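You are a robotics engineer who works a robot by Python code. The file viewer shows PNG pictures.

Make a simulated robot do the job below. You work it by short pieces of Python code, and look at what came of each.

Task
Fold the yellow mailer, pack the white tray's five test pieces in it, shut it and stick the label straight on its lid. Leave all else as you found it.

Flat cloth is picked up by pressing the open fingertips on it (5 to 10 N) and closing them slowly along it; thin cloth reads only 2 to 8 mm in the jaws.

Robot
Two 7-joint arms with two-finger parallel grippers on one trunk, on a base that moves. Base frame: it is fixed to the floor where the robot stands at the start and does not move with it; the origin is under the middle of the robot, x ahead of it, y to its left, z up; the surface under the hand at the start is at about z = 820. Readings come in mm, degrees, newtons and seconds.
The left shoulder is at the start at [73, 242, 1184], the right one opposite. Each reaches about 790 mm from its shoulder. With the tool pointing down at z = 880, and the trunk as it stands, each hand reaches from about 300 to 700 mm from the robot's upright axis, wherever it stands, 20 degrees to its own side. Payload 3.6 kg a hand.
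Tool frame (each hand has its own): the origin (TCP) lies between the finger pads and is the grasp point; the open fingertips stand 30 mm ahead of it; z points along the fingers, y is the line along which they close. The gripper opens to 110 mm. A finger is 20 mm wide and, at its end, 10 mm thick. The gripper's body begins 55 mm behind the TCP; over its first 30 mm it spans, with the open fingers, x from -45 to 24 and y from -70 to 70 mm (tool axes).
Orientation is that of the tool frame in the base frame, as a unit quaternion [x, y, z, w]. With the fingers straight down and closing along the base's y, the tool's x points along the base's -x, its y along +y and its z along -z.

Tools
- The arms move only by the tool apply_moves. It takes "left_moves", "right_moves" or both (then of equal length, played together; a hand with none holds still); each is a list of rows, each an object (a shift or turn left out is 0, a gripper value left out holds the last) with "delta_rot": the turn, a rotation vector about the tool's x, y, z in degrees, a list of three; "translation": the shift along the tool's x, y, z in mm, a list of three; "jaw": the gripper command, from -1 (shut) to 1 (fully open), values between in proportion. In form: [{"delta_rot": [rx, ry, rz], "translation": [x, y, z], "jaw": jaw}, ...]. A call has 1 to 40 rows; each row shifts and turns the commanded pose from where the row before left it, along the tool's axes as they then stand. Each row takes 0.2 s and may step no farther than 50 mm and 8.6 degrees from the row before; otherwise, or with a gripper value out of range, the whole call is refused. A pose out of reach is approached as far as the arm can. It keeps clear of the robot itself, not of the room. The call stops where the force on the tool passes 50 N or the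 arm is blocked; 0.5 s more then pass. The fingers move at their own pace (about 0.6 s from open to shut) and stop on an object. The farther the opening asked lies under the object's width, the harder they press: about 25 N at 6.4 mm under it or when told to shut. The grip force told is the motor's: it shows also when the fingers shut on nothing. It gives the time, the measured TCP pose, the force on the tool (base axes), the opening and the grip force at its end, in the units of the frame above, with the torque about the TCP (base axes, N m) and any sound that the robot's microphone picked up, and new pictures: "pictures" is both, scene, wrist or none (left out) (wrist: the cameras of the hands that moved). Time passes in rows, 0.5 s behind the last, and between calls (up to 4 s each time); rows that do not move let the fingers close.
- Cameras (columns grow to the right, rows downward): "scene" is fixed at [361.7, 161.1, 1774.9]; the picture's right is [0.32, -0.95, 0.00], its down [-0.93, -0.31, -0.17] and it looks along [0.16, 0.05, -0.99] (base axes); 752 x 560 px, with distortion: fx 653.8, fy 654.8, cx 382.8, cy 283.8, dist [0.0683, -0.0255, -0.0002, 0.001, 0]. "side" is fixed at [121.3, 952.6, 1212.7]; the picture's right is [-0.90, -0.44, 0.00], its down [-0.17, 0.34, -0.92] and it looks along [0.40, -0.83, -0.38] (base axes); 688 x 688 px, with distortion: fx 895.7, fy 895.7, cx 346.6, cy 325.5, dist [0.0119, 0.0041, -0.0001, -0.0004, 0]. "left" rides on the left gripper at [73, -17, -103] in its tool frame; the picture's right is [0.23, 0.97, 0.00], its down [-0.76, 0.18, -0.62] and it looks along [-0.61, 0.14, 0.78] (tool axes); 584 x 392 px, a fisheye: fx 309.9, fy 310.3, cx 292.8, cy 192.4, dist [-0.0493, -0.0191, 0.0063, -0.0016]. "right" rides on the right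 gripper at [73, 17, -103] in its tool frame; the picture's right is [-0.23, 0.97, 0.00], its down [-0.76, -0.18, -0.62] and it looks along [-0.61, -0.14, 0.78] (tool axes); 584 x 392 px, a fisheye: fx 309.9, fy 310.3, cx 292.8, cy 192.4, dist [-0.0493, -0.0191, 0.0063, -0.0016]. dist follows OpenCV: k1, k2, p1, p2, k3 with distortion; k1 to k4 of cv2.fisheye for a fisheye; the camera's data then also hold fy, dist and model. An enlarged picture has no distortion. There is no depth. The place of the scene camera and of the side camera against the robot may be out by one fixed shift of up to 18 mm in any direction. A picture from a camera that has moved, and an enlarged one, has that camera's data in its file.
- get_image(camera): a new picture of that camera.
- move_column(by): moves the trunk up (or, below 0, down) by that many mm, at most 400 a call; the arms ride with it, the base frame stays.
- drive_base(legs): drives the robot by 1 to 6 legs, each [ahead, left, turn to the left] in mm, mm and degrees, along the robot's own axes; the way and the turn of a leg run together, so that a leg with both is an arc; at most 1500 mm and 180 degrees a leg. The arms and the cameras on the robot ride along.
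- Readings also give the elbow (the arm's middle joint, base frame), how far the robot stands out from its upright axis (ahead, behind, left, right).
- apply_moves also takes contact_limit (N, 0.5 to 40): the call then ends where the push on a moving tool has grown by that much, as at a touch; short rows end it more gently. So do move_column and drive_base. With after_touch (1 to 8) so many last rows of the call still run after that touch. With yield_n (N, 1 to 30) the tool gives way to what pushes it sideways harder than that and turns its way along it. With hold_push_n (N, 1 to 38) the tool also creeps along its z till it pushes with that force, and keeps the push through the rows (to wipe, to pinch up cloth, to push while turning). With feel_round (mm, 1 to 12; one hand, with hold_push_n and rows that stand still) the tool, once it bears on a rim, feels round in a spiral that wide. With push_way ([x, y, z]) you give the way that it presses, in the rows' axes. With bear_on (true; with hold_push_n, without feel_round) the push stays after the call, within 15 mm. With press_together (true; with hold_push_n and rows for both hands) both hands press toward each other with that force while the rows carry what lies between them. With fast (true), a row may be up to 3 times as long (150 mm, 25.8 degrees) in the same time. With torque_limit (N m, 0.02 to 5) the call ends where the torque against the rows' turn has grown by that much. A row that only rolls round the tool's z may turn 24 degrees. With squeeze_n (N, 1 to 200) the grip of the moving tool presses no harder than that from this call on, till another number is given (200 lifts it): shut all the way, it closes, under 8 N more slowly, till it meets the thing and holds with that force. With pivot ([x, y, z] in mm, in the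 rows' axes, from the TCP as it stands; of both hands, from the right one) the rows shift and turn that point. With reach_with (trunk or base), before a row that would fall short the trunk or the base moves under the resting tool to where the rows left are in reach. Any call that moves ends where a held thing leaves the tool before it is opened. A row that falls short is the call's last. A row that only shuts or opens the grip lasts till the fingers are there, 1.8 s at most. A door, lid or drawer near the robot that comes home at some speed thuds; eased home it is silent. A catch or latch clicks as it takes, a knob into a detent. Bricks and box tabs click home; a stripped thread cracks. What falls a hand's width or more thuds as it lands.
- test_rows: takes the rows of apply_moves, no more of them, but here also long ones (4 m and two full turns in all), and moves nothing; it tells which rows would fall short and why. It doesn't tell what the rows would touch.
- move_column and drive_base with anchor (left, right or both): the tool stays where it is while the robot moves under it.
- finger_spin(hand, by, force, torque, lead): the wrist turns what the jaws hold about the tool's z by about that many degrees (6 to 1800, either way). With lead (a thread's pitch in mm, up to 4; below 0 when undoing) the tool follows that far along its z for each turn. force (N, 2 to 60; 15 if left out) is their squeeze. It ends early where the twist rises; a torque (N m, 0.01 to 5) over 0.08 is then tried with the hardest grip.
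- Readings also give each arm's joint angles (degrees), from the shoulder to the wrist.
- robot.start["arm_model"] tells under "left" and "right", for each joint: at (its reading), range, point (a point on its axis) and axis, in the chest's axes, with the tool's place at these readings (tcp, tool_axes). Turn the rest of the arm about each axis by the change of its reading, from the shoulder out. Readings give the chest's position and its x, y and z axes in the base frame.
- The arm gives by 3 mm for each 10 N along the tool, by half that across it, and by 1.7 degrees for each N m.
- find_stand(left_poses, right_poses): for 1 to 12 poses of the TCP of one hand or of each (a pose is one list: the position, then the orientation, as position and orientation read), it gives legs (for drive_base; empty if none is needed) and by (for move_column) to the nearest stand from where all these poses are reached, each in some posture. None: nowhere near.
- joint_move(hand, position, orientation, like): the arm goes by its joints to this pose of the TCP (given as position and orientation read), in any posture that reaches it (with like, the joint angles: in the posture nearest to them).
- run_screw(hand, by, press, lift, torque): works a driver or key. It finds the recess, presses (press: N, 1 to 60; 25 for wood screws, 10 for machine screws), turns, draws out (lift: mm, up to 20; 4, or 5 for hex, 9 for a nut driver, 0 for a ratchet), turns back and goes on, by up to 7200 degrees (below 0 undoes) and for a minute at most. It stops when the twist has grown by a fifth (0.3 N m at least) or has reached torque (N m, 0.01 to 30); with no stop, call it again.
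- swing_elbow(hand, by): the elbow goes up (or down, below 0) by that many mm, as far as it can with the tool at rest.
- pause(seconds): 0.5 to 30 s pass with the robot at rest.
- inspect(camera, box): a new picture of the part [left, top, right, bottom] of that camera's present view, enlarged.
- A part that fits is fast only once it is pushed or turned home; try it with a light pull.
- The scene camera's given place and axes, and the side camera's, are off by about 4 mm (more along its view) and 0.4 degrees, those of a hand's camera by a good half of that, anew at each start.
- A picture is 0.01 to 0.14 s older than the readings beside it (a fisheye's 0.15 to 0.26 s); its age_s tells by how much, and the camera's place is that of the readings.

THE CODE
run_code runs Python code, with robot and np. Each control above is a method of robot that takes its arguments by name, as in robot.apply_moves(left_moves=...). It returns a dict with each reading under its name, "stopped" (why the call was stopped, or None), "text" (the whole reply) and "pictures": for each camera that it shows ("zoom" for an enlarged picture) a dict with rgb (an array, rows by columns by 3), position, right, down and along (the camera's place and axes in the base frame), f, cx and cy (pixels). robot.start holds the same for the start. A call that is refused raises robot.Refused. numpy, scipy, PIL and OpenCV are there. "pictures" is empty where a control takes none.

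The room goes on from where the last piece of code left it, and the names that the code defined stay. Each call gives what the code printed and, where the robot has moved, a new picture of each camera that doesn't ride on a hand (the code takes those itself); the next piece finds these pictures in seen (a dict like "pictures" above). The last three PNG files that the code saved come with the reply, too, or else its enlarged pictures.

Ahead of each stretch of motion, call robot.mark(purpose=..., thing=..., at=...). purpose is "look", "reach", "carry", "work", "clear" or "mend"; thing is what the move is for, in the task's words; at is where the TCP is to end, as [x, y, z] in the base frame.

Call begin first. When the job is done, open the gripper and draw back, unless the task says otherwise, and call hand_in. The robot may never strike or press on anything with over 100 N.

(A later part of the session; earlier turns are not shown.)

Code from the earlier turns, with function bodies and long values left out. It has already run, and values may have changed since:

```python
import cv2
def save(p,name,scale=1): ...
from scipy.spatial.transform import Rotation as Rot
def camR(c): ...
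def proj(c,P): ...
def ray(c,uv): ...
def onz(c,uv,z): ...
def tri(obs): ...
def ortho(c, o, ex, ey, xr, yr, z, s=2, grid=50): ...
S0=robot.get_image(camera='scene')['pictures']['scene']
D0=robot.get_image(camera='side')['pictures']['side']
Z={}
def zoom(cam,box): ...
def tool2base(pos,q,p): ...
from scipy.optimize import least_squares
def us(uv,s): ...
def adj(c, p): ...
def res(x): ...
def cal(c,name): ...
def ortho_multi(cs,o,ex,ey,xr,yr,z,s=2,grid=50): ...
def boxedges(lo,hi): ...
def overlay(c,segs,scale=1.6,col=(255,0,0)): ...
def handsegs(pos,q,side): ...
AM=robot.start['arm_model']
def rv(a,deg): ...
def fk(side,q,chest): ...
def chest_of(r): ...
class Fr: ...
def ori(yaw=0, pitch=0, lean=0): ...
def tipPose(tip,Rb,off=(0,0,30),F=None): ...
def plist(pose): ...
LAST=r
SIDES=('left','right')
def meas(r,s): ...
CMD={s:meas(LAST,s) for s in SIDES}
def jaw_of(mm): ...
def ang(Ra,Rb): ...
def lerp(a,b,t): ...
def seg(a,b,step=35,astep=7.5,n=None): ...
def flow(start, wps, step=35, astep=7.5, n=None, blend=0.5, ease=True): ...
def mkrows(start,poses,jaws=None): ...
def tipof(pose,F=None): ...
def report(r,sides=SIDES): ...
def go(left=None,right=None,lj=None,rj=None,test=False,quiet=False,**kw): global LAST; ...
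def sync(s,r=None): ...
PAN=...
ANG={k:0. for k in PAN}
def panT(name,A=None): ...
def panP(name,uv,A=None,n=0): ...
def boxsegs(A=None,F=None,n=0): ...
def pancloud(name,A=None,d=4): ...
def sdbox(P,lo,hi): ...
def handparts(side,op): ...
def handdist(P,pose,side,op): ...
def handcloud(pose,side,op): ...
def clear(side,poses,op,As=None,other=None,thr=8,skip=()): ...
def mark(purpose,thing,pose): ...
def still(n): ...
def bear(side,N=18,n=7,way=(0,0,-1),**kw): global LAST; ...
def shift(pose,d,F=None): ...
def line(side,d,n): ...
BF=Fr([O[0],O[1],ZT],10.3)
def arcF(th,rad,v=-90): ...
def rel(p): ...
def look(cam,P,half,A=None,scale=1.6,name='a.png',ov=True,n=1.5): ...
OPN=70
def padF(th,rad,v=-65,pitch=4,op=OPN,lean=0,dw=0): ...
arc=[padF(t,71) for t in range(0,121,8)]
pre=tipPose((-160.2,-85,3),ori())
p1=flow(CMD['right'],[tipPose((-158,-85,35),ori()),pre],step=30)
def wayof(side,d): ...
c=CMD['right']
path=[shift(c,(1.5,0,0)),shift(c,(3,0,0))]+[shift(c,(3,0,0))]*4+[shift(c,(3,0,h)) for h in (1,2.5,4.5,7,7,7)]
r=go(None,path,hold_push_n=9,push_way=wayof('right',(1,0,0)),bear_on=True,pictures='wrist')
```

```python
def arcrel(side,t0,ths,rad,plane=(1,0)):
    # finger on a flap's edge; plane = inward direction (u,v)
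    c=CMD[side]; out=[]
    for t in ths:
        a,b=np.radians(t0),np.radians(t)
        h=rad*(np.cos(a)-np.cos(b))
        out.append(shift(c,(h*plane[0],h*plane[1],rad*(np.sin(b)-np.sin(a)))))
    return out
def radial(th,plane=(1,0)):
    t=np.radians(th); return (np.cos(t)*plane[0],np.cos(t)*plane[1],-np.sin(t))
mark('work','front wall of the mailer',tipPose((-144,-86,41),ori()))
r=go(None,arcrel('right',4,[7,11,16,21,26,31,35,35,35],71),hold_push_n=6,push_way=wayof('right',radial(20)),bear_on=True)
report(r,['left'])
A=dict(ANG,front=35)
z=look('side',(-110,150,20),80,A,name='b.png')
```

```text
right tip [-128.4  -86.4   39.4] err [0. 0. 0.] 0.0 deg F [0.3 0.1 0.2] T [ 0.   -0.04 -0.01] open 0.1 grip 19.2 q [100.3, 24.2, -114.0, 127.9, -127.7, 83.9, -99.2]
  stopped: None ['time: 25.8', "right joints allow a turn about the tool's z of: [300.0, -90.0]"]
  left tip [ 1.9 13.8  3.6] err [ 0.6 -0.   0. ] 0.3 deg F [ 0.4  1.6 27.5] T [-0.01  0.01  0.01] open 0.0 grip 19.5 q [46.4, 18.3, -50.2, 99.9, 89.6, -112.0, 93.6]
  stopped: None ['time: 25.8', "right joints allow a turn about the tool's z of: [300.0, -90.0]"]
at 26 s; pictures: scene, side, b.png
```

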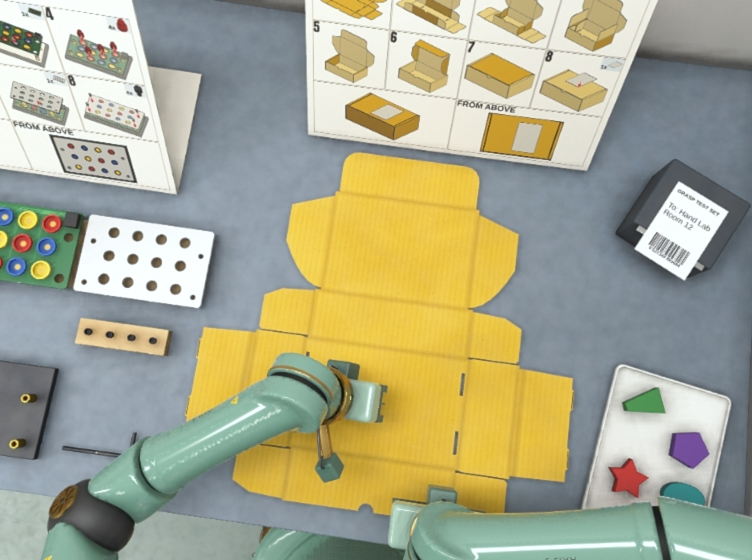

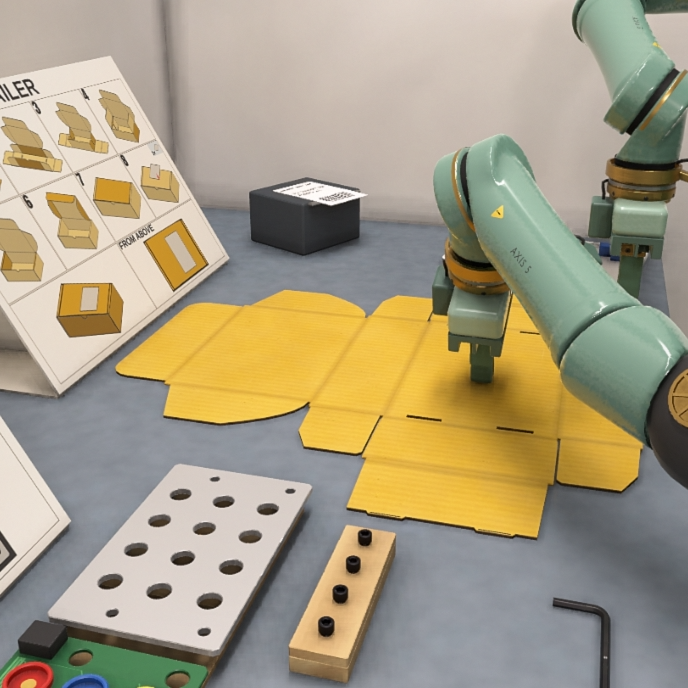

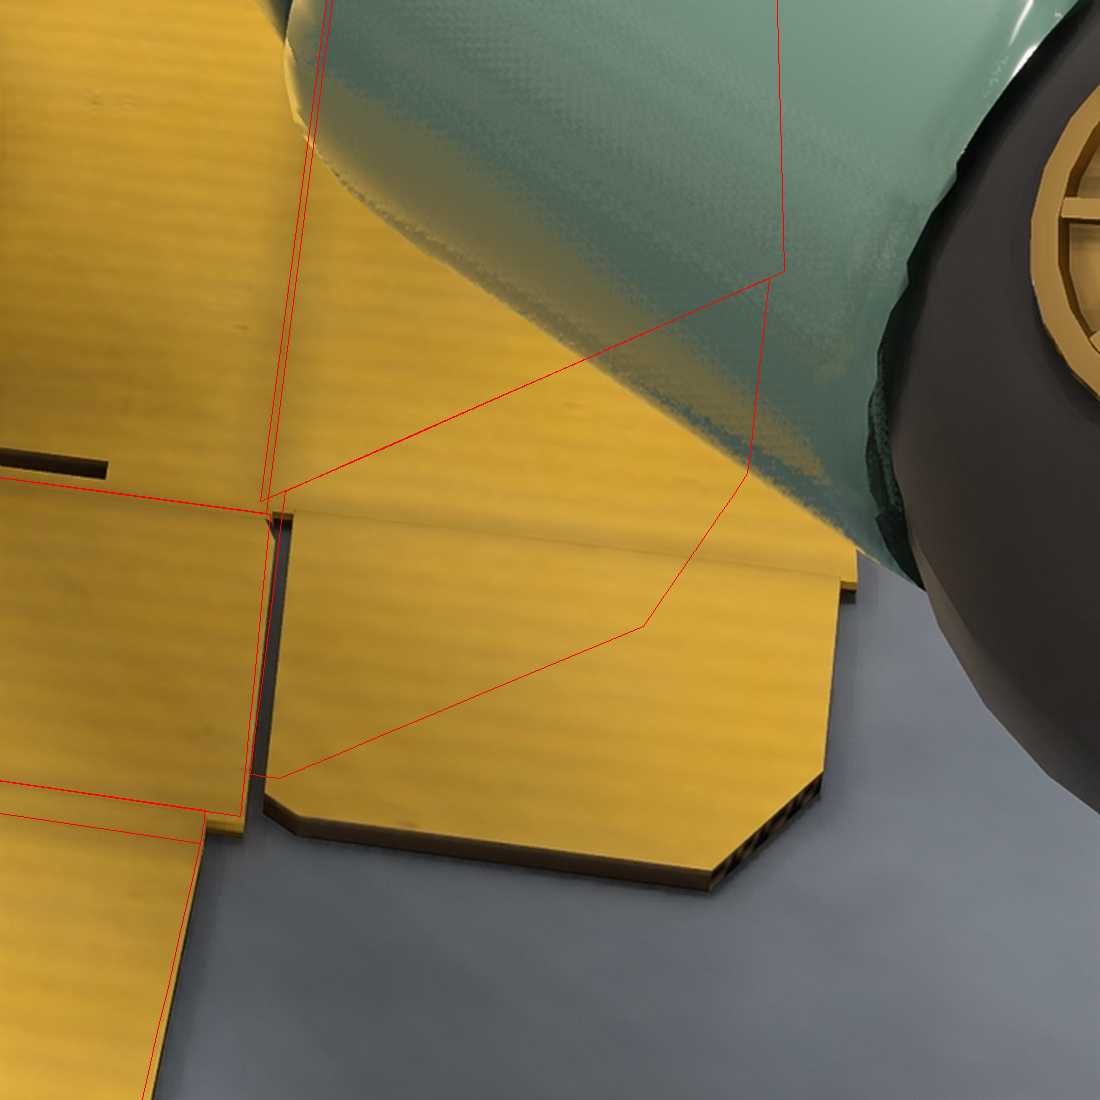

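```python
from scipy.ndimage import map_coordinates
FREE={'front':[2],'back':[],'lid':[],'base':[],'tuck':list(range(1,12))}
for nm in 'LR':
    FREE['dust'+nm]=list(range(0,8)); FREE['earF'+nm]=[0,1,2,3,4]; FREE['earB'+nm]=[0,1,2,3,4]
    FREE['out'+nm]=[1,3]; FREE['in'+nm]=[1,2,3]; FREE['sp'+nm]=[]
def edgepts(k,step=6):
    poly=np.array(PAN[k][3],float); cen=poly.mean(0); out=[]
    for i in FREE[k]:
        a,b=poly[i],poly[(i+1)%len(poly)]; L=np.linalg.norm(b-a); t=(b-a)/L; n=np.array([t[1],-t[0]])
        if n@(a-cen)<0: n=-n
        m=max(1,int(L/step))
        for j in range(m):
            p=a+(b-a)*(j+0.5)/m
            if k=='front' and abs(p[1])<14: continue
            if k.startswith('in') and i==2 and 23<abs(p[0])<58: continue
            out.append((p,t,n))
    return out
def yellow(c):
    im=cv2.GaussianBlur(c['rgb'].astype(np.float32),(0,0),0.6)
    return (np.minimum(im[...,0],im[...,1]*1.25)-im[...,2]), im
def fit(cs,panels,free,pose=True,A=None,F=None,Rs=(5,2.5,1.5),verbose=True):
    A=dict(A or ANG); F=F or BF
    x=np.array(([0,0,0] if pose else [])+[A[k] for k in free],float)
    Y=[yellow(c) for c in cs]
    def unpack(x):
        F2=Fr(F.o+F.R@np.array([x[0],x[1],0]),F.yaw+x[2]) if pose else F
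        A2=dict(A); A2.update(zip(free,x[3 if pose else 0:])); return F2,A2
    EP={k:edgepts(k) for k in panels}
    for Rmm in Rs:
        F2,A2=unpack(x); M=[]
        for ci,c in enumerate(cs):
            H,W=c['rgb'].shape[:2]
            for k in panels:
                R,t=panT(k,A2); R=F2.R@R; t=F2.P(t); pts=[];tg=[];nn=[];sc=[]
                for p,tt,n in EP[k]:
                    P=R@np.r_[p,1.5]+t; sg=np.sign((c['position']-P)@R[:,2]); pl=np.r_[p,1.5+1.5*sg-0.5]
                    P=R@pl+t; dist=np.linalg.norm(P-c['position'])
                    if (P-c['position'])@c['along']<10: continue
                    uv,ut,un=proj(c,[P,P+R@np.r_[tt,0],P+R@np.r_[n,0]]); d=ut-uv
                    if np.linalg.norm(d)<1e-3: continue
                    d/=np.linalg.norm(d); nv=np.array([d[1],-d[0]])
                    if nv@(un-uv)<0: nv=-nv
                    pxmm=c['f']/dist; Rp=max(2.5,Rmm*pxmm)
                    if not(Rp+3<uv[0]<W-Rp-3 and Rp+3<uv[1]<H-Rp-3): continue
                    s=np.arange(-Rp-2,Rp+2,0.25); q=uv+s[:,None]*nv
                    y=map_coordinates(Y[ci][0],[q[:,1],q[:,0]],order=1)
                    hi=np.percentile(y,90); lo=y.min()
                    if hi<55 or lo>0.45*hi: continue
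                    th=(hi+lo)/2; cr=np.where((y[:-1]>th)&(y[1:]<=th))[0]
                    if not len(cr): continue
                    j=cr[np.argmin(np.abs(s[cr]))]; s0=s[j]+0.25*(y[j]-th)/(y[j]-y[j+1])
                    qo=uv+(s0+3)*nv; col=[map_coordinates(Y[ci][1][...,i],[[qo[1]],[qo[0]]],order=1)[0] for i in range(3)]
                    if col[1]>col[0]*1.12 and col[1]>col[2]*1.03: continue
                    pts.append(pl);tg.append(uv+s0*nv);nn.append(nv);sc.append(pxmm)
                if pts: M.append((ci,k,np.array(pts),np.array(tg),np.array(nn),np.array(sc)))
        def f(x):
            F2,A2=unpack(x); out=[]
            for ci,k,pts,tg,nn,sc in M:
                R,t=panT(k,A2); out.append(((proj(cs[ci],F2.P(pts@R.T+t))-tg)*nn).sum(1)/sc)
            return np.r_[np.concatenate(out),(x-x0)*0.01]
        x0=x.copy(); s_=least_squares(f,x,loss='cauchy',f_scale=0.6); x=s_.x
    F2,A2=unpack(x)
    if verbose: print('fit n',{k:sum(len(m[2]) for m in M if m[1]==k) for k in panels},'med',np.median(np.abs(s_.fun)).round(2),'d',x[:3].round(2) if pose else '',{k:round(A2[k],1) for k in free},'yaw %.2f'%F2.yaw)
    return F2,A2
def snap(cam,P=None,half=None):
    if P is None: return cal(robot.get_image(camera=cam)['pictures'][cam],cam)
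    c0=cal({'scene':S0,'side':D0}[cam],cam); uv=proj(c0,BF.P(P))[0]; H,W=c0['rgb'].shape[:2]; hy=half*H/W
    return cal(zoom(cam,[max(0,uv[0]-half),max(0,uv[1]-hy),min(W,uv[0]+half),min(H,uv[1]+hy)]),cam)
allp=[k for k in PAN if FREE[k]]
cs0=[cal(Z[k],'scene') for k in ['sr','sl','st']]+[cal(Z[k],'side') for k in ['dl','df','dt']]
F_,A_=fit(cs0,allp,['front','earFL'])
cs=[snap('scene',(150,0,0),200),snap('scene',(-30,0,0),210),snap('side',(-100,150,0),100),snap('side',(150,100,0),200)]
F_,A_=fit(cs,allp,['front','earFL'])
```

```text
fit n {'front': 64, 'tuck': 98, 'dustL': 65, 'earFL': 73, 'earBL': 92, 'outL': 73, 'inL': 82, 'dustR': 48, 'earFR': 52, 'earBR': 47, 'outR': 23, 'inR': 16} med 0.12 d [-0.07  0.4  -0.03] {'front': np.float64(-0.4), 'earFL': np.float64(-0.1)} yaw 10.27
fit n {'front': 23, 'tuck': 96, 'dustL': 69, 'earFL': 53, 'earBL': 90, 'outL': 51, 'inL': 66, 'dustR': 77, 'earFR': 18, 'earBR': 86, 'outR': 36, 'inR': 56} med 0.14 d [1.08 0.36 0.4 ] {'front': np.float64(0.7), 'earFL': np.float64(-0.3)} yaw 10.70
at 26 s; pictures: 072_zoom.png, 073_zoom.png, 074_zoom.png
```

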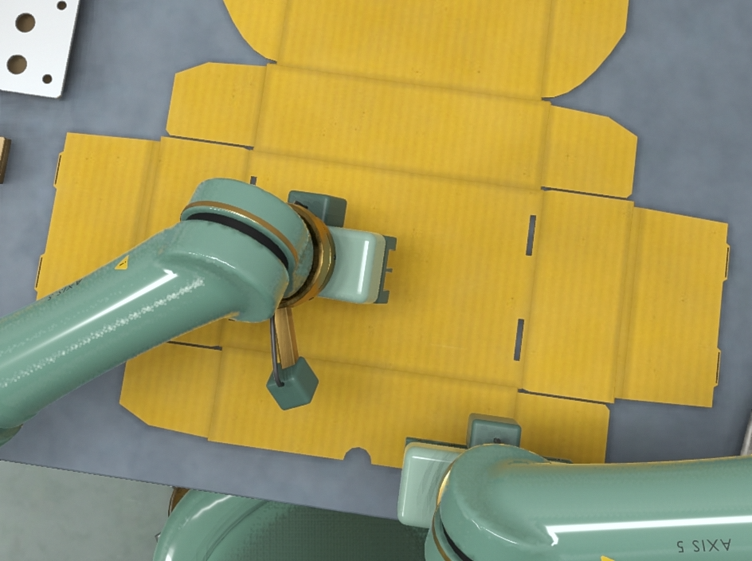

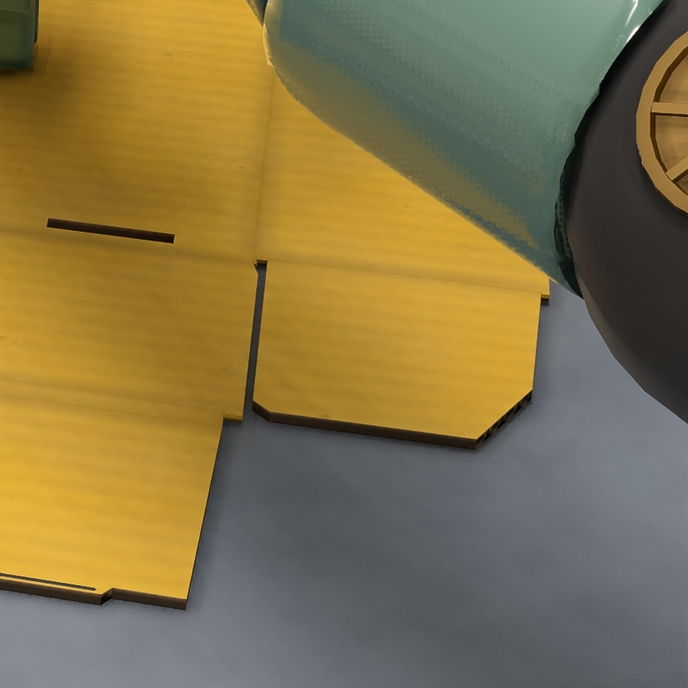

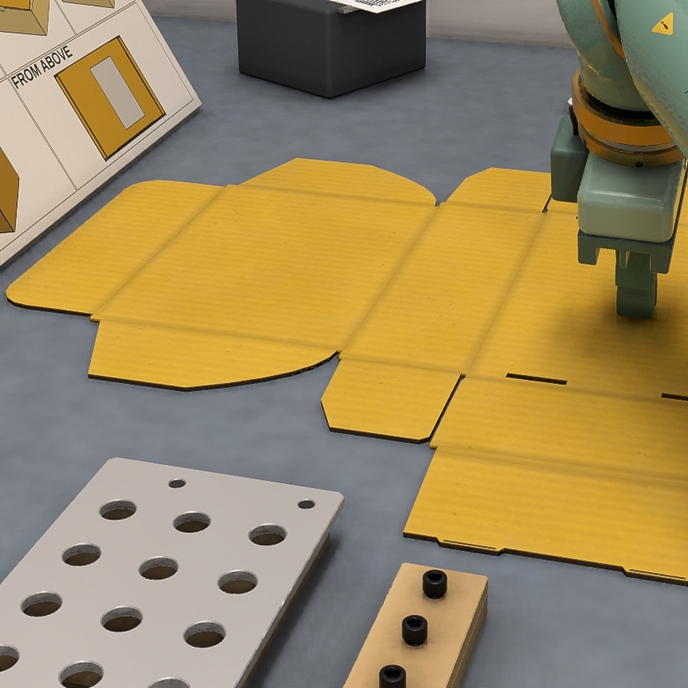

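```python
BF=Fr(F_.o-F_.R@np.array([0,0.4,0]),F_.yaw+0.03); ANG['front']=1.1
hl=meas(LAST,'left')
for v in (-45,-70):
  for pm in (35,45,55):
    ps=[tipPose((-148,v,0.5),ori(),off=(-10,0,30)),tipPose((-146,v,20*np.sin(np.radians(pm))),ori(pitch=pm),off=(-10,0,30)),tipPose((-50,v,50),ori(pitch=35),off=(-10,0,30))]
    print(v,pm,robot.find_stand(left_poses=[plist(hl)],right_poses=[plist(p) for p in ps])['text'].replace('\n',' '))
```

```text
-45 35 legs: [[-75.0, 75.0, 0.0], [0.0, 0.0, -15.0]] by: 0.0
-45 45 legs: [[-75.0, 75.0, 0.0], [0.0, 0.0, -15.0]] by: 0.0
-45 55 legs: [[0.0, 0.0, -15.0]] by: 100.0
-70 35 legs: [[-75.0, -75.0, 0.0]] by: 0.0
-70 45 legs: [[-75.0, 75.0, 0.0], [0.0, 0.0, -15.0]] by: 0.0
-70 55 legs: [[75.0, 75.0, 0.0]] by: 100.0
at 26 s; pictures: scene, side
```

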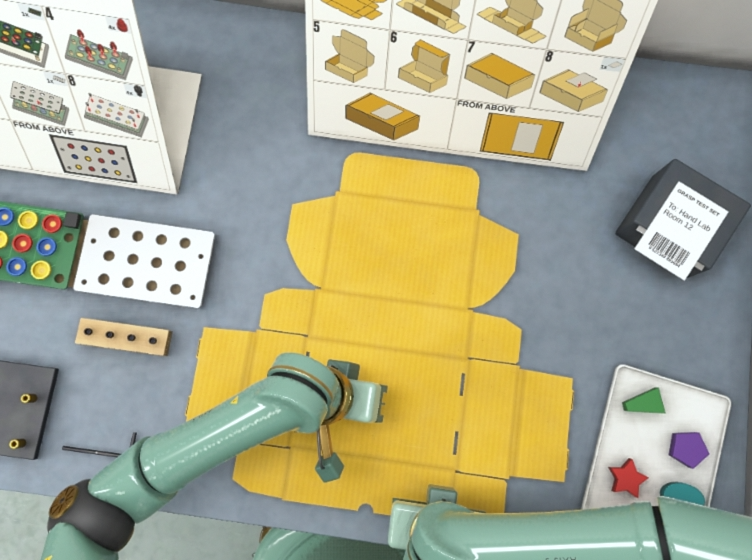

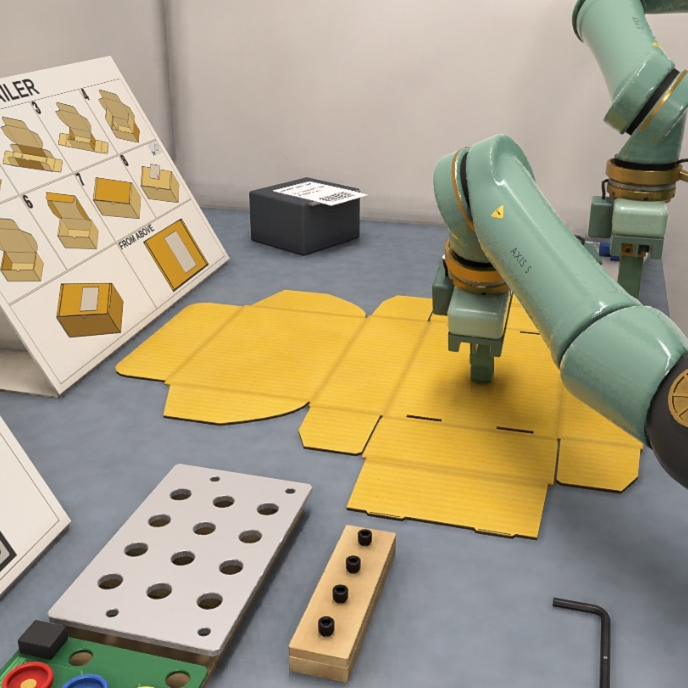

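```python
def Ef(u,v,w,pitch,lean=0): return tipPose((u,v,w),ori(pitch=pitch,lean=lean),off=(-10,0,30))
def pry_path(v=-45,pm=48):
    ps=[]
    for a in np.linspace(0,pm,8):
        h=20*np.sin(np.radians(a))+0.3; ps.append(Ef(-76.5-np.sqrt(71**2-(h-0.3)**2),v,h,a))
    for t in range(20,121,10):
        rad=np.interp(t,[20,50,120],[70,60,58]); ps.append(Ef(-76.5-rad*np.cos(np.radians(t)),v,rad*np.sin(np.radians(t)),np.interp(t,[20,60,120],[pm,pm,35])))
    return ps
sync('right')
for du,dw in [(0,0),(0,-100),(50,0),(50,-50),(80,0),(100,0),(130,0)]:
    ps=[shift(p,(du,0,dw)) for p in pry_path()]
    print(du,dw,end=' '); go(None,seg(CMD['right'],ps[0],45)+ps[1:],test=True)
```

```text
0 0 test 20 rows: right hand would fall short: row 5, 6, 7, 8, 9 (row 5: the arm would meet the robot's body; short by 3.0 mm and 7.0 degrees; another posture of the arm reaches the last pose; with reach_with the robot looks for a place from which the rows are in reach)
0 -100 test 22 rows: right hand would fall short: row 8, 9, 10, 11 (row 8: joint 3, 5 at its end (1 is at the shoulder); short by 3.0 mm and 4.0 degrees; another posture of the arm reaches the last pose; with reach_with the robot looks for a place from which the rows are in reach)
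50 0 test 20 rows: right hand would fall short: row 7, 8, 9 (row 7: the arm would meet the robot's body; short by 2.0 mm and 5.0 degrees; another posture of the arm reaches the last pose; with reach_with the robot looks for a place from which the rows are in reach)
50 -50 test 21 rows: right hand would fall short: row 9, 10 (row 9: joint 3, 5 at its end (1 is at the shoulder); short by 3.0 mm and 6.0 degrees; another posture of the arm reaches the last pose; with reach_with the robot looks for a place from which the rows are in reach)
80 0 test 20 rows: right hand would fall short: row 9 (row 9: joint 3, 5 at its end (1 is at the shoulder); short by 2.0 mm and 7.0 degrees; another posture of the arm reaches the last pose; with reach_with the robot looks for a place from which the rows are in reach)
100 0 test 21 rows: right hand would fall short: row 10 (row 10: joint 3, 5 at its end (1 is at the shoulder); short by 3.0 mm and 5.0 degrees; another posture of the arm reaches the last pose; with reach_with the robot looks for a place from which the rows are in reach)
130 0 test 21 rows: right hand would fall short: row 10 (row 10: joint 3, 5 at its end (1 is at the shoulder); short by 2.0 mm and 5.0 degrees; another posture of the arm reaches the last pose; with reach_with the robot looks for a place from which the rows are in reach)
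at 26 s; pictures: scene, side
```

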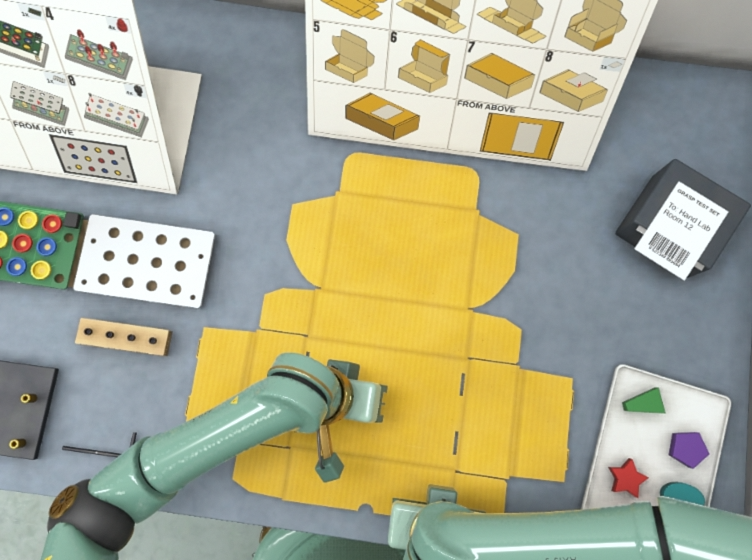

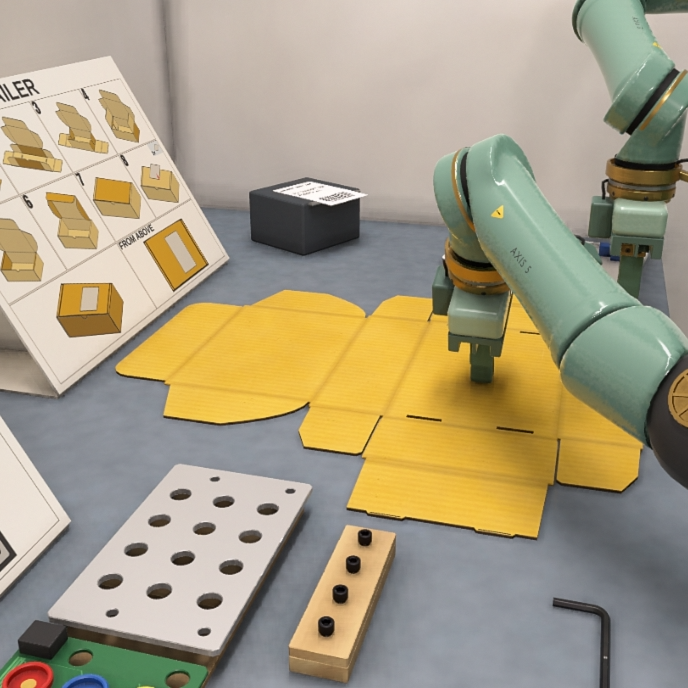

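```python
def rod(a,t):
    K=np.array([[0,-a[2],a[1]],[a[2],0,-a[0]],[-a[1],a[0],0]]); return np.eye(3)+np.sin(t)*K+(1-np.cos(t))*K@K
AMn={s:dict(at=np.array(AM[s]['at']),ax=np.array([np.array(a)/np.linalg.norm(a) for a in AM[s]['axis']]),pt=np.array(AM[s]['point']),tcp=np.array(AM[s]['tcp']),Rt=np.array(AM[s]['tool_axes']).T,rng=np.array(AM[s]['range'])) for s in SIDES}
def fkj(side,q,chest):
    m=AMn[side]; cp,cR=chest; R=cR.copy(); t=cp.copy(); P=[];Ax=[]
    for i in range(7):
        p=m['pt'][i]; P.append(R@p+t); Ax.append(R@m['ax'][i])
        Ri=rod(m['ax'][i],np.radians(q[i]-m['at'][i])); t=t+R@(p-Ri@p); R=R@Ri
    tcp=R@m['tcp']+t; P=np.array(P); Ax=np.array(Ax)
    J=np.vstack([np.cross(Ax,tcp-P).T/200,Ax.T])
    return tcp,R@m['Rt'],P,J
def ik(side,pose,q0,chest,fix=None,it=60,center=0.0):
    q=np.array(q0,float); rng=AMn[side]['rng']
    for k in range(it):
        p,R,P,J=fkj(side,q,chest); e=np.r_[(pose[0]-p)/200,Rot.from_matrix(pose[1]@R.T).as_rotvec()]
        if fix is not None: J[:,fix]=0
        Jp=J.T@np.linalg.inv(J@J.T+1e-4*np.eye(6)); dq=Jp@e
        if center and k<it-8:
            x=(q-rng.mean(1))/(np.diff(rng)[:,0]/2); dq+=(np.eye(7)-Jp@J)@(-center*x**5)
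        elif np.linalg.norm(e)<2e-3: break
        q+=np.degrees(dq*min(1,0.4/np.abs(dq).max()))
    q=(q+180)%360-180
    return q,np.linalg.norm(e),P
def margin(side,q): r_=AMn[side]['rng']; return np.minimum(q-r_[:,0],r_[:,1]-q).min()
CH=chest_of(LAST)
def family(side,pose,chest=None):
    chest=chest or CH; sg=1 if side=='left' else -1
    for br in (1,-1):
        out=[]
        for q3 in (-135,-120,-105,-90,-75,-60,-45,-30,-15):
            best=None
            for q5 in (-120,0,120):
                q,e,P=ik(side,pose,[80,25,q3,110,q5,br*90,0],chest,fix=2)
                if e<0.01 and q[5]*br>0 and q[3]>0 and -40<q[1]<150: best=(q,P); break
            if best: print('   br',br,best[0].round(0),'m %.0f'%margin(side,best[0]),'elbow',BF.inv(best[1][3]).round(0))
ps=pry_path()
for du in (80,):
  for i in (0,7):
    print(du,i); family('right',shift(ps[i],(du,0,0)))
```

```text
80 0
   br 1 [ 114.    3. -135.  110. -101.   51.  -95.] m 12 elbow [ -76. -247.  428.]
   br 1 [ 101.   13. -120.  110. -119.   73. -103.] m 27 elbow [ -73. -298.  361.]
   br 1 [  87.   19. -105.  110. -134.   91. -113.] m 30 elbow [ -87. -324.  296.]
   br 1 [  73.   20.  -90.  110. -150.  109. -126.] m 14 elbow [-110. -332.  234.]
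   br 1 [  59.   19.  -75.  110. -170.  128. -144.] m -6 elbow [-143. -324.  177.]
   br 1 [  46.   13.  -60.  110.  160.  150. -171.] m 1 elbow [-185. -296.  125.]
   br 1 [ 10. -36. -15. 110.  74. 157. 112.] m -13 elbow [-347.  -59.  115.]
   br -1 [ 114.    3. -135.  110.  105.  -51.  112.] m 12 elbow [ -76. -247.  428.]
   br -1 [ 101.   13. -120.  110.  102.  -73.  118.] m 27 elbow [ -73. -298.  361.]
   br -1 [  87.   19. -105.  110.  100.  -91.  121.] m 34 elbow [ -87. -324.  295.]
   br -1 [  73.   21.  -90.  110.  100. -109.  124.] m 34 elbow [-110. -332.  234.]
   br -1 [  59.   19.  -75.  110.  101. -128.  127.] m 34 elbow [-143. -324.  177.]
   br -1 [  46.   13.  -60.  110.  104. -150.  133.] m 14 elbow [-185. -297.  125.]
   br -1 [  10.  -36.  -15.  110.   29. -157.   67.] m -13 elbow [-347.  -60.  115.]
80 7
   br 1 [  94.   -2. -135.  126.  166.  120.  -75.] m -2 elbow [ -73. -218.  320.]
   br 1 [  77.   12. -120.  126.  143.  133. -106.] m 18 elbow [-100. -288.  234.]
   br 1 [  60.   18. -105.  126.  127.  136. -128.] m 18 elbow [-150. -321.  166.]
   br 1 [  43.   20.  -90.  126.  118.  132. -143.] m 18 elbow [-212. -331.  114.]
   br 1 [  26.   18.  -75.  126.  113.  123. -153.] m 18 elbow [-282. -320.   76.]
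   br 1 [  10.   12.  -60.  126.  111.  109. -162.] m 10 elbow [-362. -285.   53.]
   br 1 [  -8.   -2.  -45.  126.  112.   89. -172.] m -0 elbow [-452. -213.   60.]
   br 1 [-30. -30. -30. 126. 121.  58. 168.] m -7 elbow [-523.  -77.  141.]
   br -1 [  94.   -2. -135.  126.   68. -120. -173.] m -1 elbow [ -73. -218.  320.]
   br -1 [  77.   12. -120.  126.   61. -133.  172.] m 0 elbow [-100. -288.  234.]
   br -1 [  60.   18. -105.  126.   49. -136.  154.] m 18 elbow [-150. -321.  166.]
   br -1 [  43.   20.  -90.  126.   35. -132.  134.] m 18 elbow [-212. -331.  114.]
   br -1 [  26.   18.  -75.  126.   18. -123.  112.] m 18 elbow [-282. -320.   76.]
   br -1 [  10.   12.  -60.  126.    1. -109.   88.] m 18 elbow [-362. -285.   53.]
   br -1 [ -8.  -2. -45. 126. -16. -89.  60.] m 18 elbow [-451. -213.   59.]
   br -1 [-30. -30. -30. 126. -28. -58.  19.] m -7 elbow [-524.  -78.  141.]
at 26 s; pictures: none, as the robot has not moved
```

```python
def pry_path(v=-45,pm=33):
    ps=[]
    for a in np.linspace(0,pm,6):
        h=20*np.sin(np.radians(a))+0.3; ps.append(Ef(-76.5-np.sqrt(71**2-(h-0.3)**2),v,h,a))
    for t in range(15,121,10):
        rad=np.interp(t,[20,50,120],[70,62,58]); ps.append(Ef(-76.5-rad*np.cos(np.radians(t)),v,rad*np.sin(np.radians(t)),np.interp(t,[20,60,120],[pm,pm,25])))
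    return ps
def track(side,poses,q0=None,chest=None,every=3):
    q=np.array(q0 if q0 is not None else LAST[side+'_joint angles'],float); out=[]
    for i,p in enumerate(poses):
        q,e,P=ik(side,p,q,chest or CH,it=20,center=0.05); out.append((q,e,P))
        if every and (i%every==0 or i==len(poses)-1): print('  ',i,q.round(0),'m %.0f'%margin(side,q),'e %.3f'%e,'elbow',BF.inv(P[3]).round(0))
    return out
for du in (60,85,110):
    ps=[shift(p,(du,0,0)) for p in pry_path()]; ps=seg(CMD['right'],ps[0],45)+ps[1:]
    print(du,end=' '); go(None,ps,test=True)
o=track('right',ps)
```

```text
60 test 18 rows: every row is in reach
85 test 18 rows: every row is in reach
110 test 19 rows: every row is in reach
   0 [  99.   21. -114.  120. -125.   82. -103.] m 24 e 0.000 elbow [ -83. -340.  354.]
   3 [  98.   15. -117.  109. -129.   78. -103.] m 30 e 0.000 elbow [ -75. -306.  346.]
   6 [ 102.    8. -127.  120. -156.   84.  -78.] m 8 e 0.000 elbow [ -70. -272.  366.]
   9 [ 108.    3. -131.  123. -160.   85.  -69.] m 4 e 0.000 elbow [ -71. -248.  396.]
   12 [ 111.    6. -130.  120. -154.   81.  -73.] m 10 e 0.000 elbow [ -74. -260.  415.]
   15 [ 112.    9. -126.  114. -145.   75.  -83.] m 19 e 0.000 elbow [ -75. -278.  417.]
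   18 [ 109.   11. -124.  106. -138.   71.  -94.] m 23 e 0.000 elbow [ -74. -287.  403.]
at 26 s; pictures: scene, side
```

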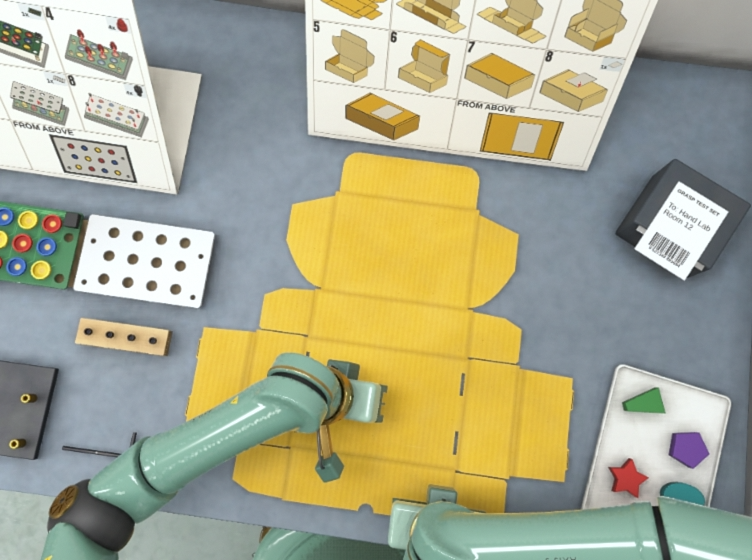

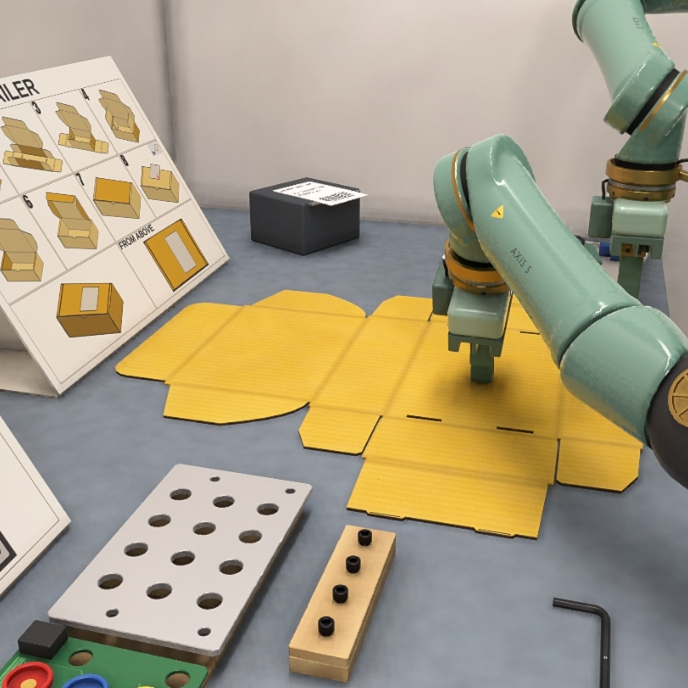

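```python
pre=Ef(-151,-45,3,0)
mark('mend','front wall of the mailer',pre)
r=robot.drive_base(legs=[[-90,0,0]],anchor='both'); LAST=r; report(r); CH=chest_of(r); print(r['robot x, y, heading'])
sync('left'); sync('right')
p1=flow(CMD['right'],[Ef(-150,-50,25,0),pre],step=25)
r=go(None,p1)
r=go(None,line('right',(0,0,-6),10),contact_limit=2)
report(r,['left'])
cs=[snap('scene',(150,0,0),200),snap('side',(-100,150,0),100),snap('side',(150,100,0),200)]
F_,A_=fit(cs,allp,['front'])
```

```text
left tip [ 0.9 13.8  3.6] err [ 0.7 -0.1  0. ] 0.3 deg F [-2.5  4.1 27.4] T [-0.01  0.13 -0.1 ] open 0.0 grip 19.8 q [55.8, 10.3, -47.0, 74.7, 88.7, -107.6, 77.2]
  right tip [-124.6  -85.3   38.6] err [ 5.4 -0.  -0.8] 0.1 deg F [-0.   1.  -0.2] T [ 0.01 -0.03  0.04] open 0.1 grip 19.8 q [101.3, 23.5, -113.2, 109.0, -118.0, 80.8, -117.9]
  stopped: None ['time: 28.9']
[-168.1, 68.1, 10.3]
  right tip [-159.3  -45.4    1.2] err [ 1.7 -0.4 -1.8] 0.1 deg F [-0.3 -0.6  0.2] T [ 0.03 -0.03  0.01] open 0.1 grip 19.5 q [96.0, 16.3, -114.4, 108.8, -123.6, 79.4, -108.0]
  stopped: None ['time: 30.7', "right joints allow a turn about the tool's z of: [310.0, -70.0]"]
  right tip [-159.5  -46.8    0.6] err [0. 0. 0.] 0.0 deg F [-0.   0.5  0.2] T [ 0.04  0.01 -0.01] open 0.1 grip 19.7 q [95.9, 16.3, -114.4, 108.7, -123.7, 79.3, -107.9]
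  stopped: stopped in row 4 (right hand): the force on the tool changed by as much as was asked; the commanded pose now lies on the row's line, as far along as the tool got ['time: 31.9', "right joints allow a turn about the tool's z of: [310.0, -70.0]", "stopped in row 4 (right hand): the force on the tool changed by as much as was asked; the commanded pose now lies on the row's line, as far along as the tool got"]
  left tip [-0.1 14.9  3.4] err [-1.1  1.  -0.2] 0.2 deg F [-2.4  3.7 26.2] T [ 0.01  0.12 -0.03] open 0.0 grip 19.8 q [55.8, 10.3, -47.0, 74.8, 88.7, -107.6, 77.4]
  stopped: stopped in row 4 (right hand): the force on the tool changed by as much as was asked; the commanded pose now lies on the row's line, as far along as the tool got ['time: 31.9', "right joints allow a turn about the tool's z of: [310.0, -70.0]", "stopped in row 4 (right hand): the force on the tool changed by as much as was asked; the commanded pose now lies on the row's line, as far along as the tool got"]
fit n {'front': 24, 'tuck': 98, 'dustL': 61, 'earFL': 30, 'earBL': 60, 'outL': 33, 'inL': 49, 'dustR': 62, 'earFR': 0, 'earBR': 56, 'outR': 14, 'inR': 21} med 0.12 d [ 0.05  0.4  -0.03] {'front': np.float64(0.2)} yaw 10.70
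at 32 s; pictures: scene, side, 097_zoom.png, 098_zoom.png, 099_zoom.png
```

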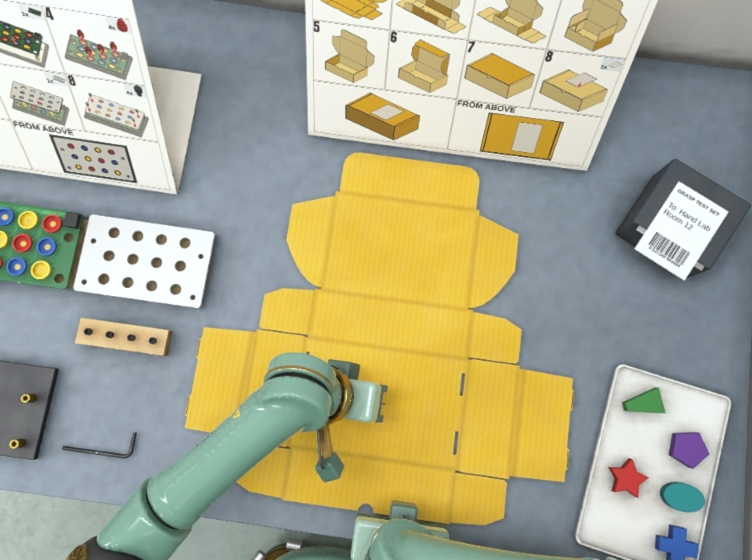

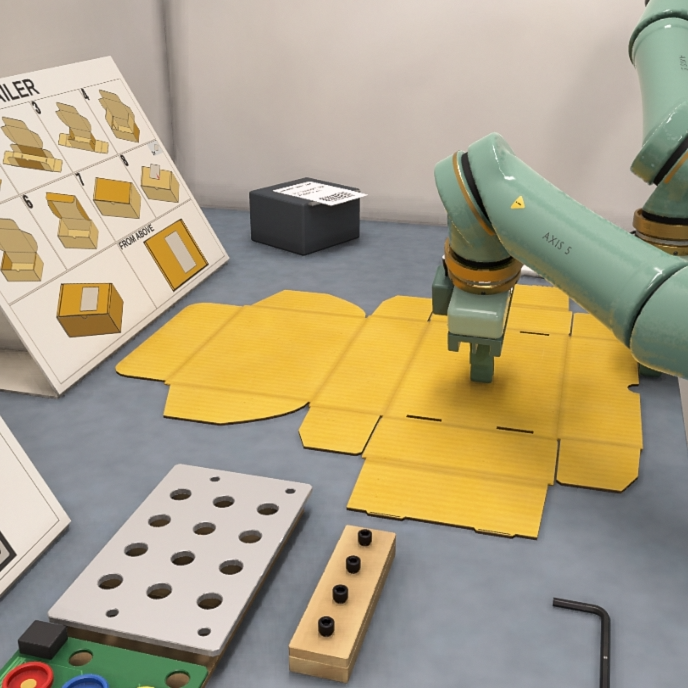

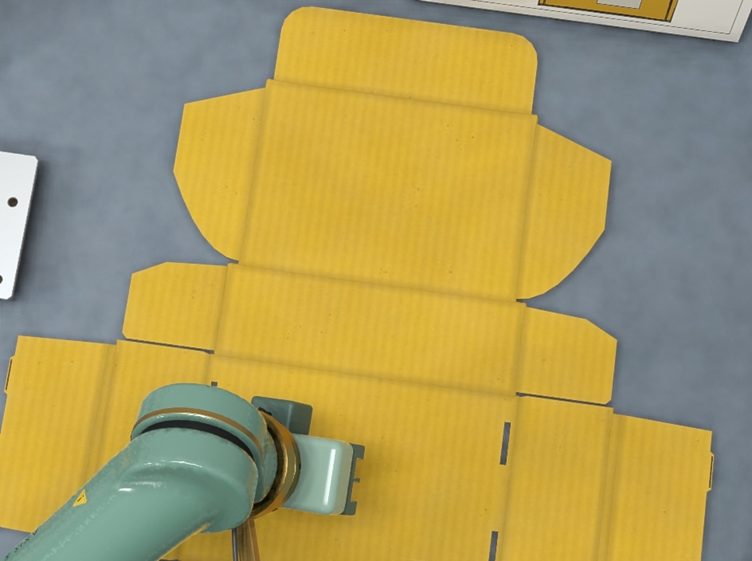

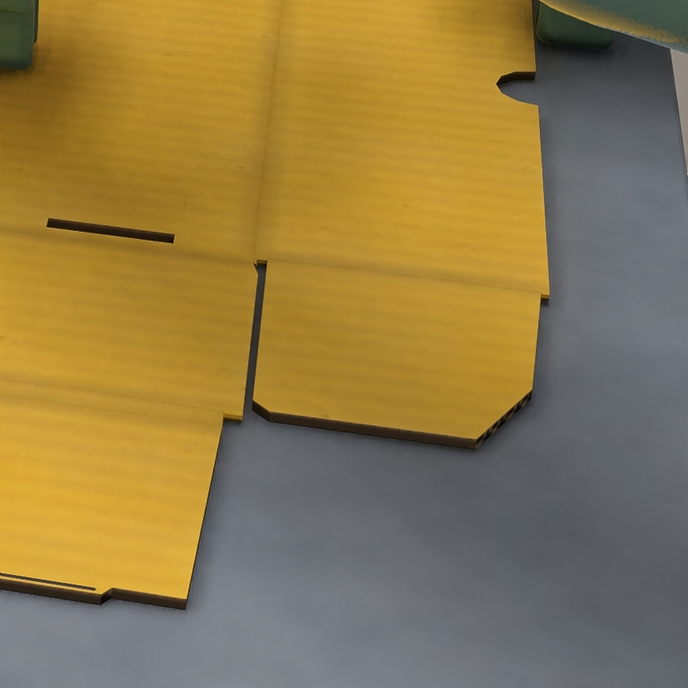

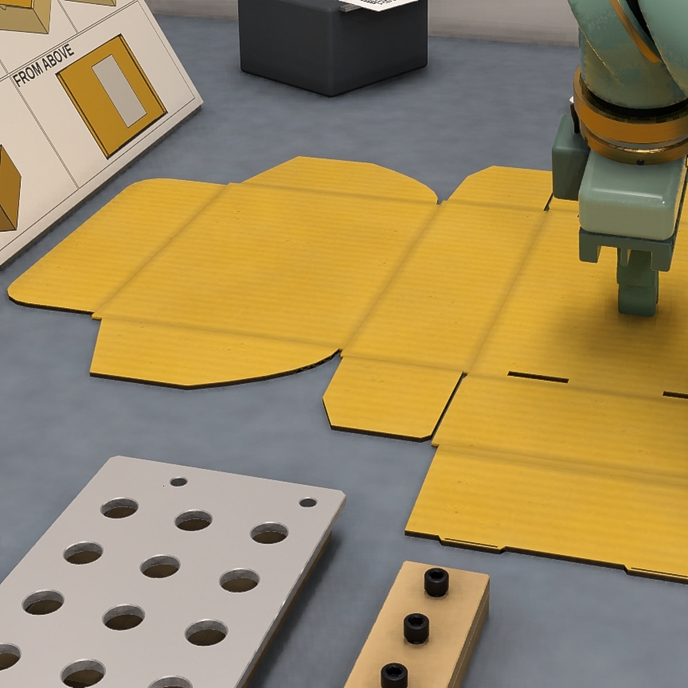

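```python
def about(pose,off,d,Rw):
    # move the tool point 'off' by d (box axes) and turn the tool by Rw (box axes) about it
    E=pose[0]+pose[1]@np.array(off,float); R=BF.R@Rw@BF.R.T@pose[1]
    return E+BF.R@np.array(d,float)-R@np.array(off,float), R
EOFF=(-10,0,30)
def prypose(c,a0,a,extra=(0,0,0),rad=71,h0=0):
    h=20*(np.sin(np.radians(a))-np.sin(np.radians(a0)))*1.08; H0=20*np.sin(np.radians(a0))*1.08+h0
    du=np.sqrt(rad**2-H0**2)-np.sqrt(rad**2-(H0+h)**2)
    return about(c,EOFF,np.array([du,0,h])+extra,rv([0,1,0],-(a-a0)))
c=CMD['right']
mark('work','front wall of the mailer',Ef(-147,-46,6,17))
path=[shift(c,(1,0,-0.2)),shift(c,(2,0,-0.3))]+[shift(c,(2,0,-0.3))]*3+[prypose(c,0,a,(2,0,-0.3)) for a in (2,5,8,11,14,17,17,17,17)]
r=go(None,path,hold_push_n=10,push_way=wayof('right',radial(5)),bear_on=True)
report(r,['left'])
cs=[snap('scene',(150,0,0),200),snap('side',(-110,60,10),110)]
F_,A_=fit(cs,allp,['front'],A=dict(ANG,front=5))
```

```text
right tip [-137.5  -45.6    5.7] err [0. 0. 0.] 0.0 deg F [-1.1 -0.6  0.8] T [0.   0.02 0.  ] open 0.1 grip 19.5 q [98.9, 13.8, -119.9, 116.2, -144.6, 81.4, -91.0]
  stopped: None ['time: 35.0', "right joints allow a turn about the tool's z of: [280.0, -110.0]"]
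  left tip [ 2.  14.7  3.7] err [0.9 1.  0.1] 0.4 deg F [ 2.7  2.1 27.6] T [-0.03 -0.04  0.01] open 0.0 grip 19.2 q [55.7, 10.4, -46.9, 74.9, 88.4, -107.2, 77.2]
  stopped: None ['time: 35.0', "right joints allow a turn about the tool's z of: [280.0, -110.0]"]
fit n {'front': 28, 'tuck': 46, 'dustL': 31, 'earFL': 30, 'earBL': 30, 'outL': 22, 'inL': 21, 'dustR': 31, 'earFR': 15, 'earBR': 30, 'outR': 22, 'inR': 26} med 0.12 d [2.41 0.37 0.82] {'front': np.float64(-0.4)} yaw 11.55
at 35 s; pictures: scene, side, 102_zoom.png, 103_zoom.png
```

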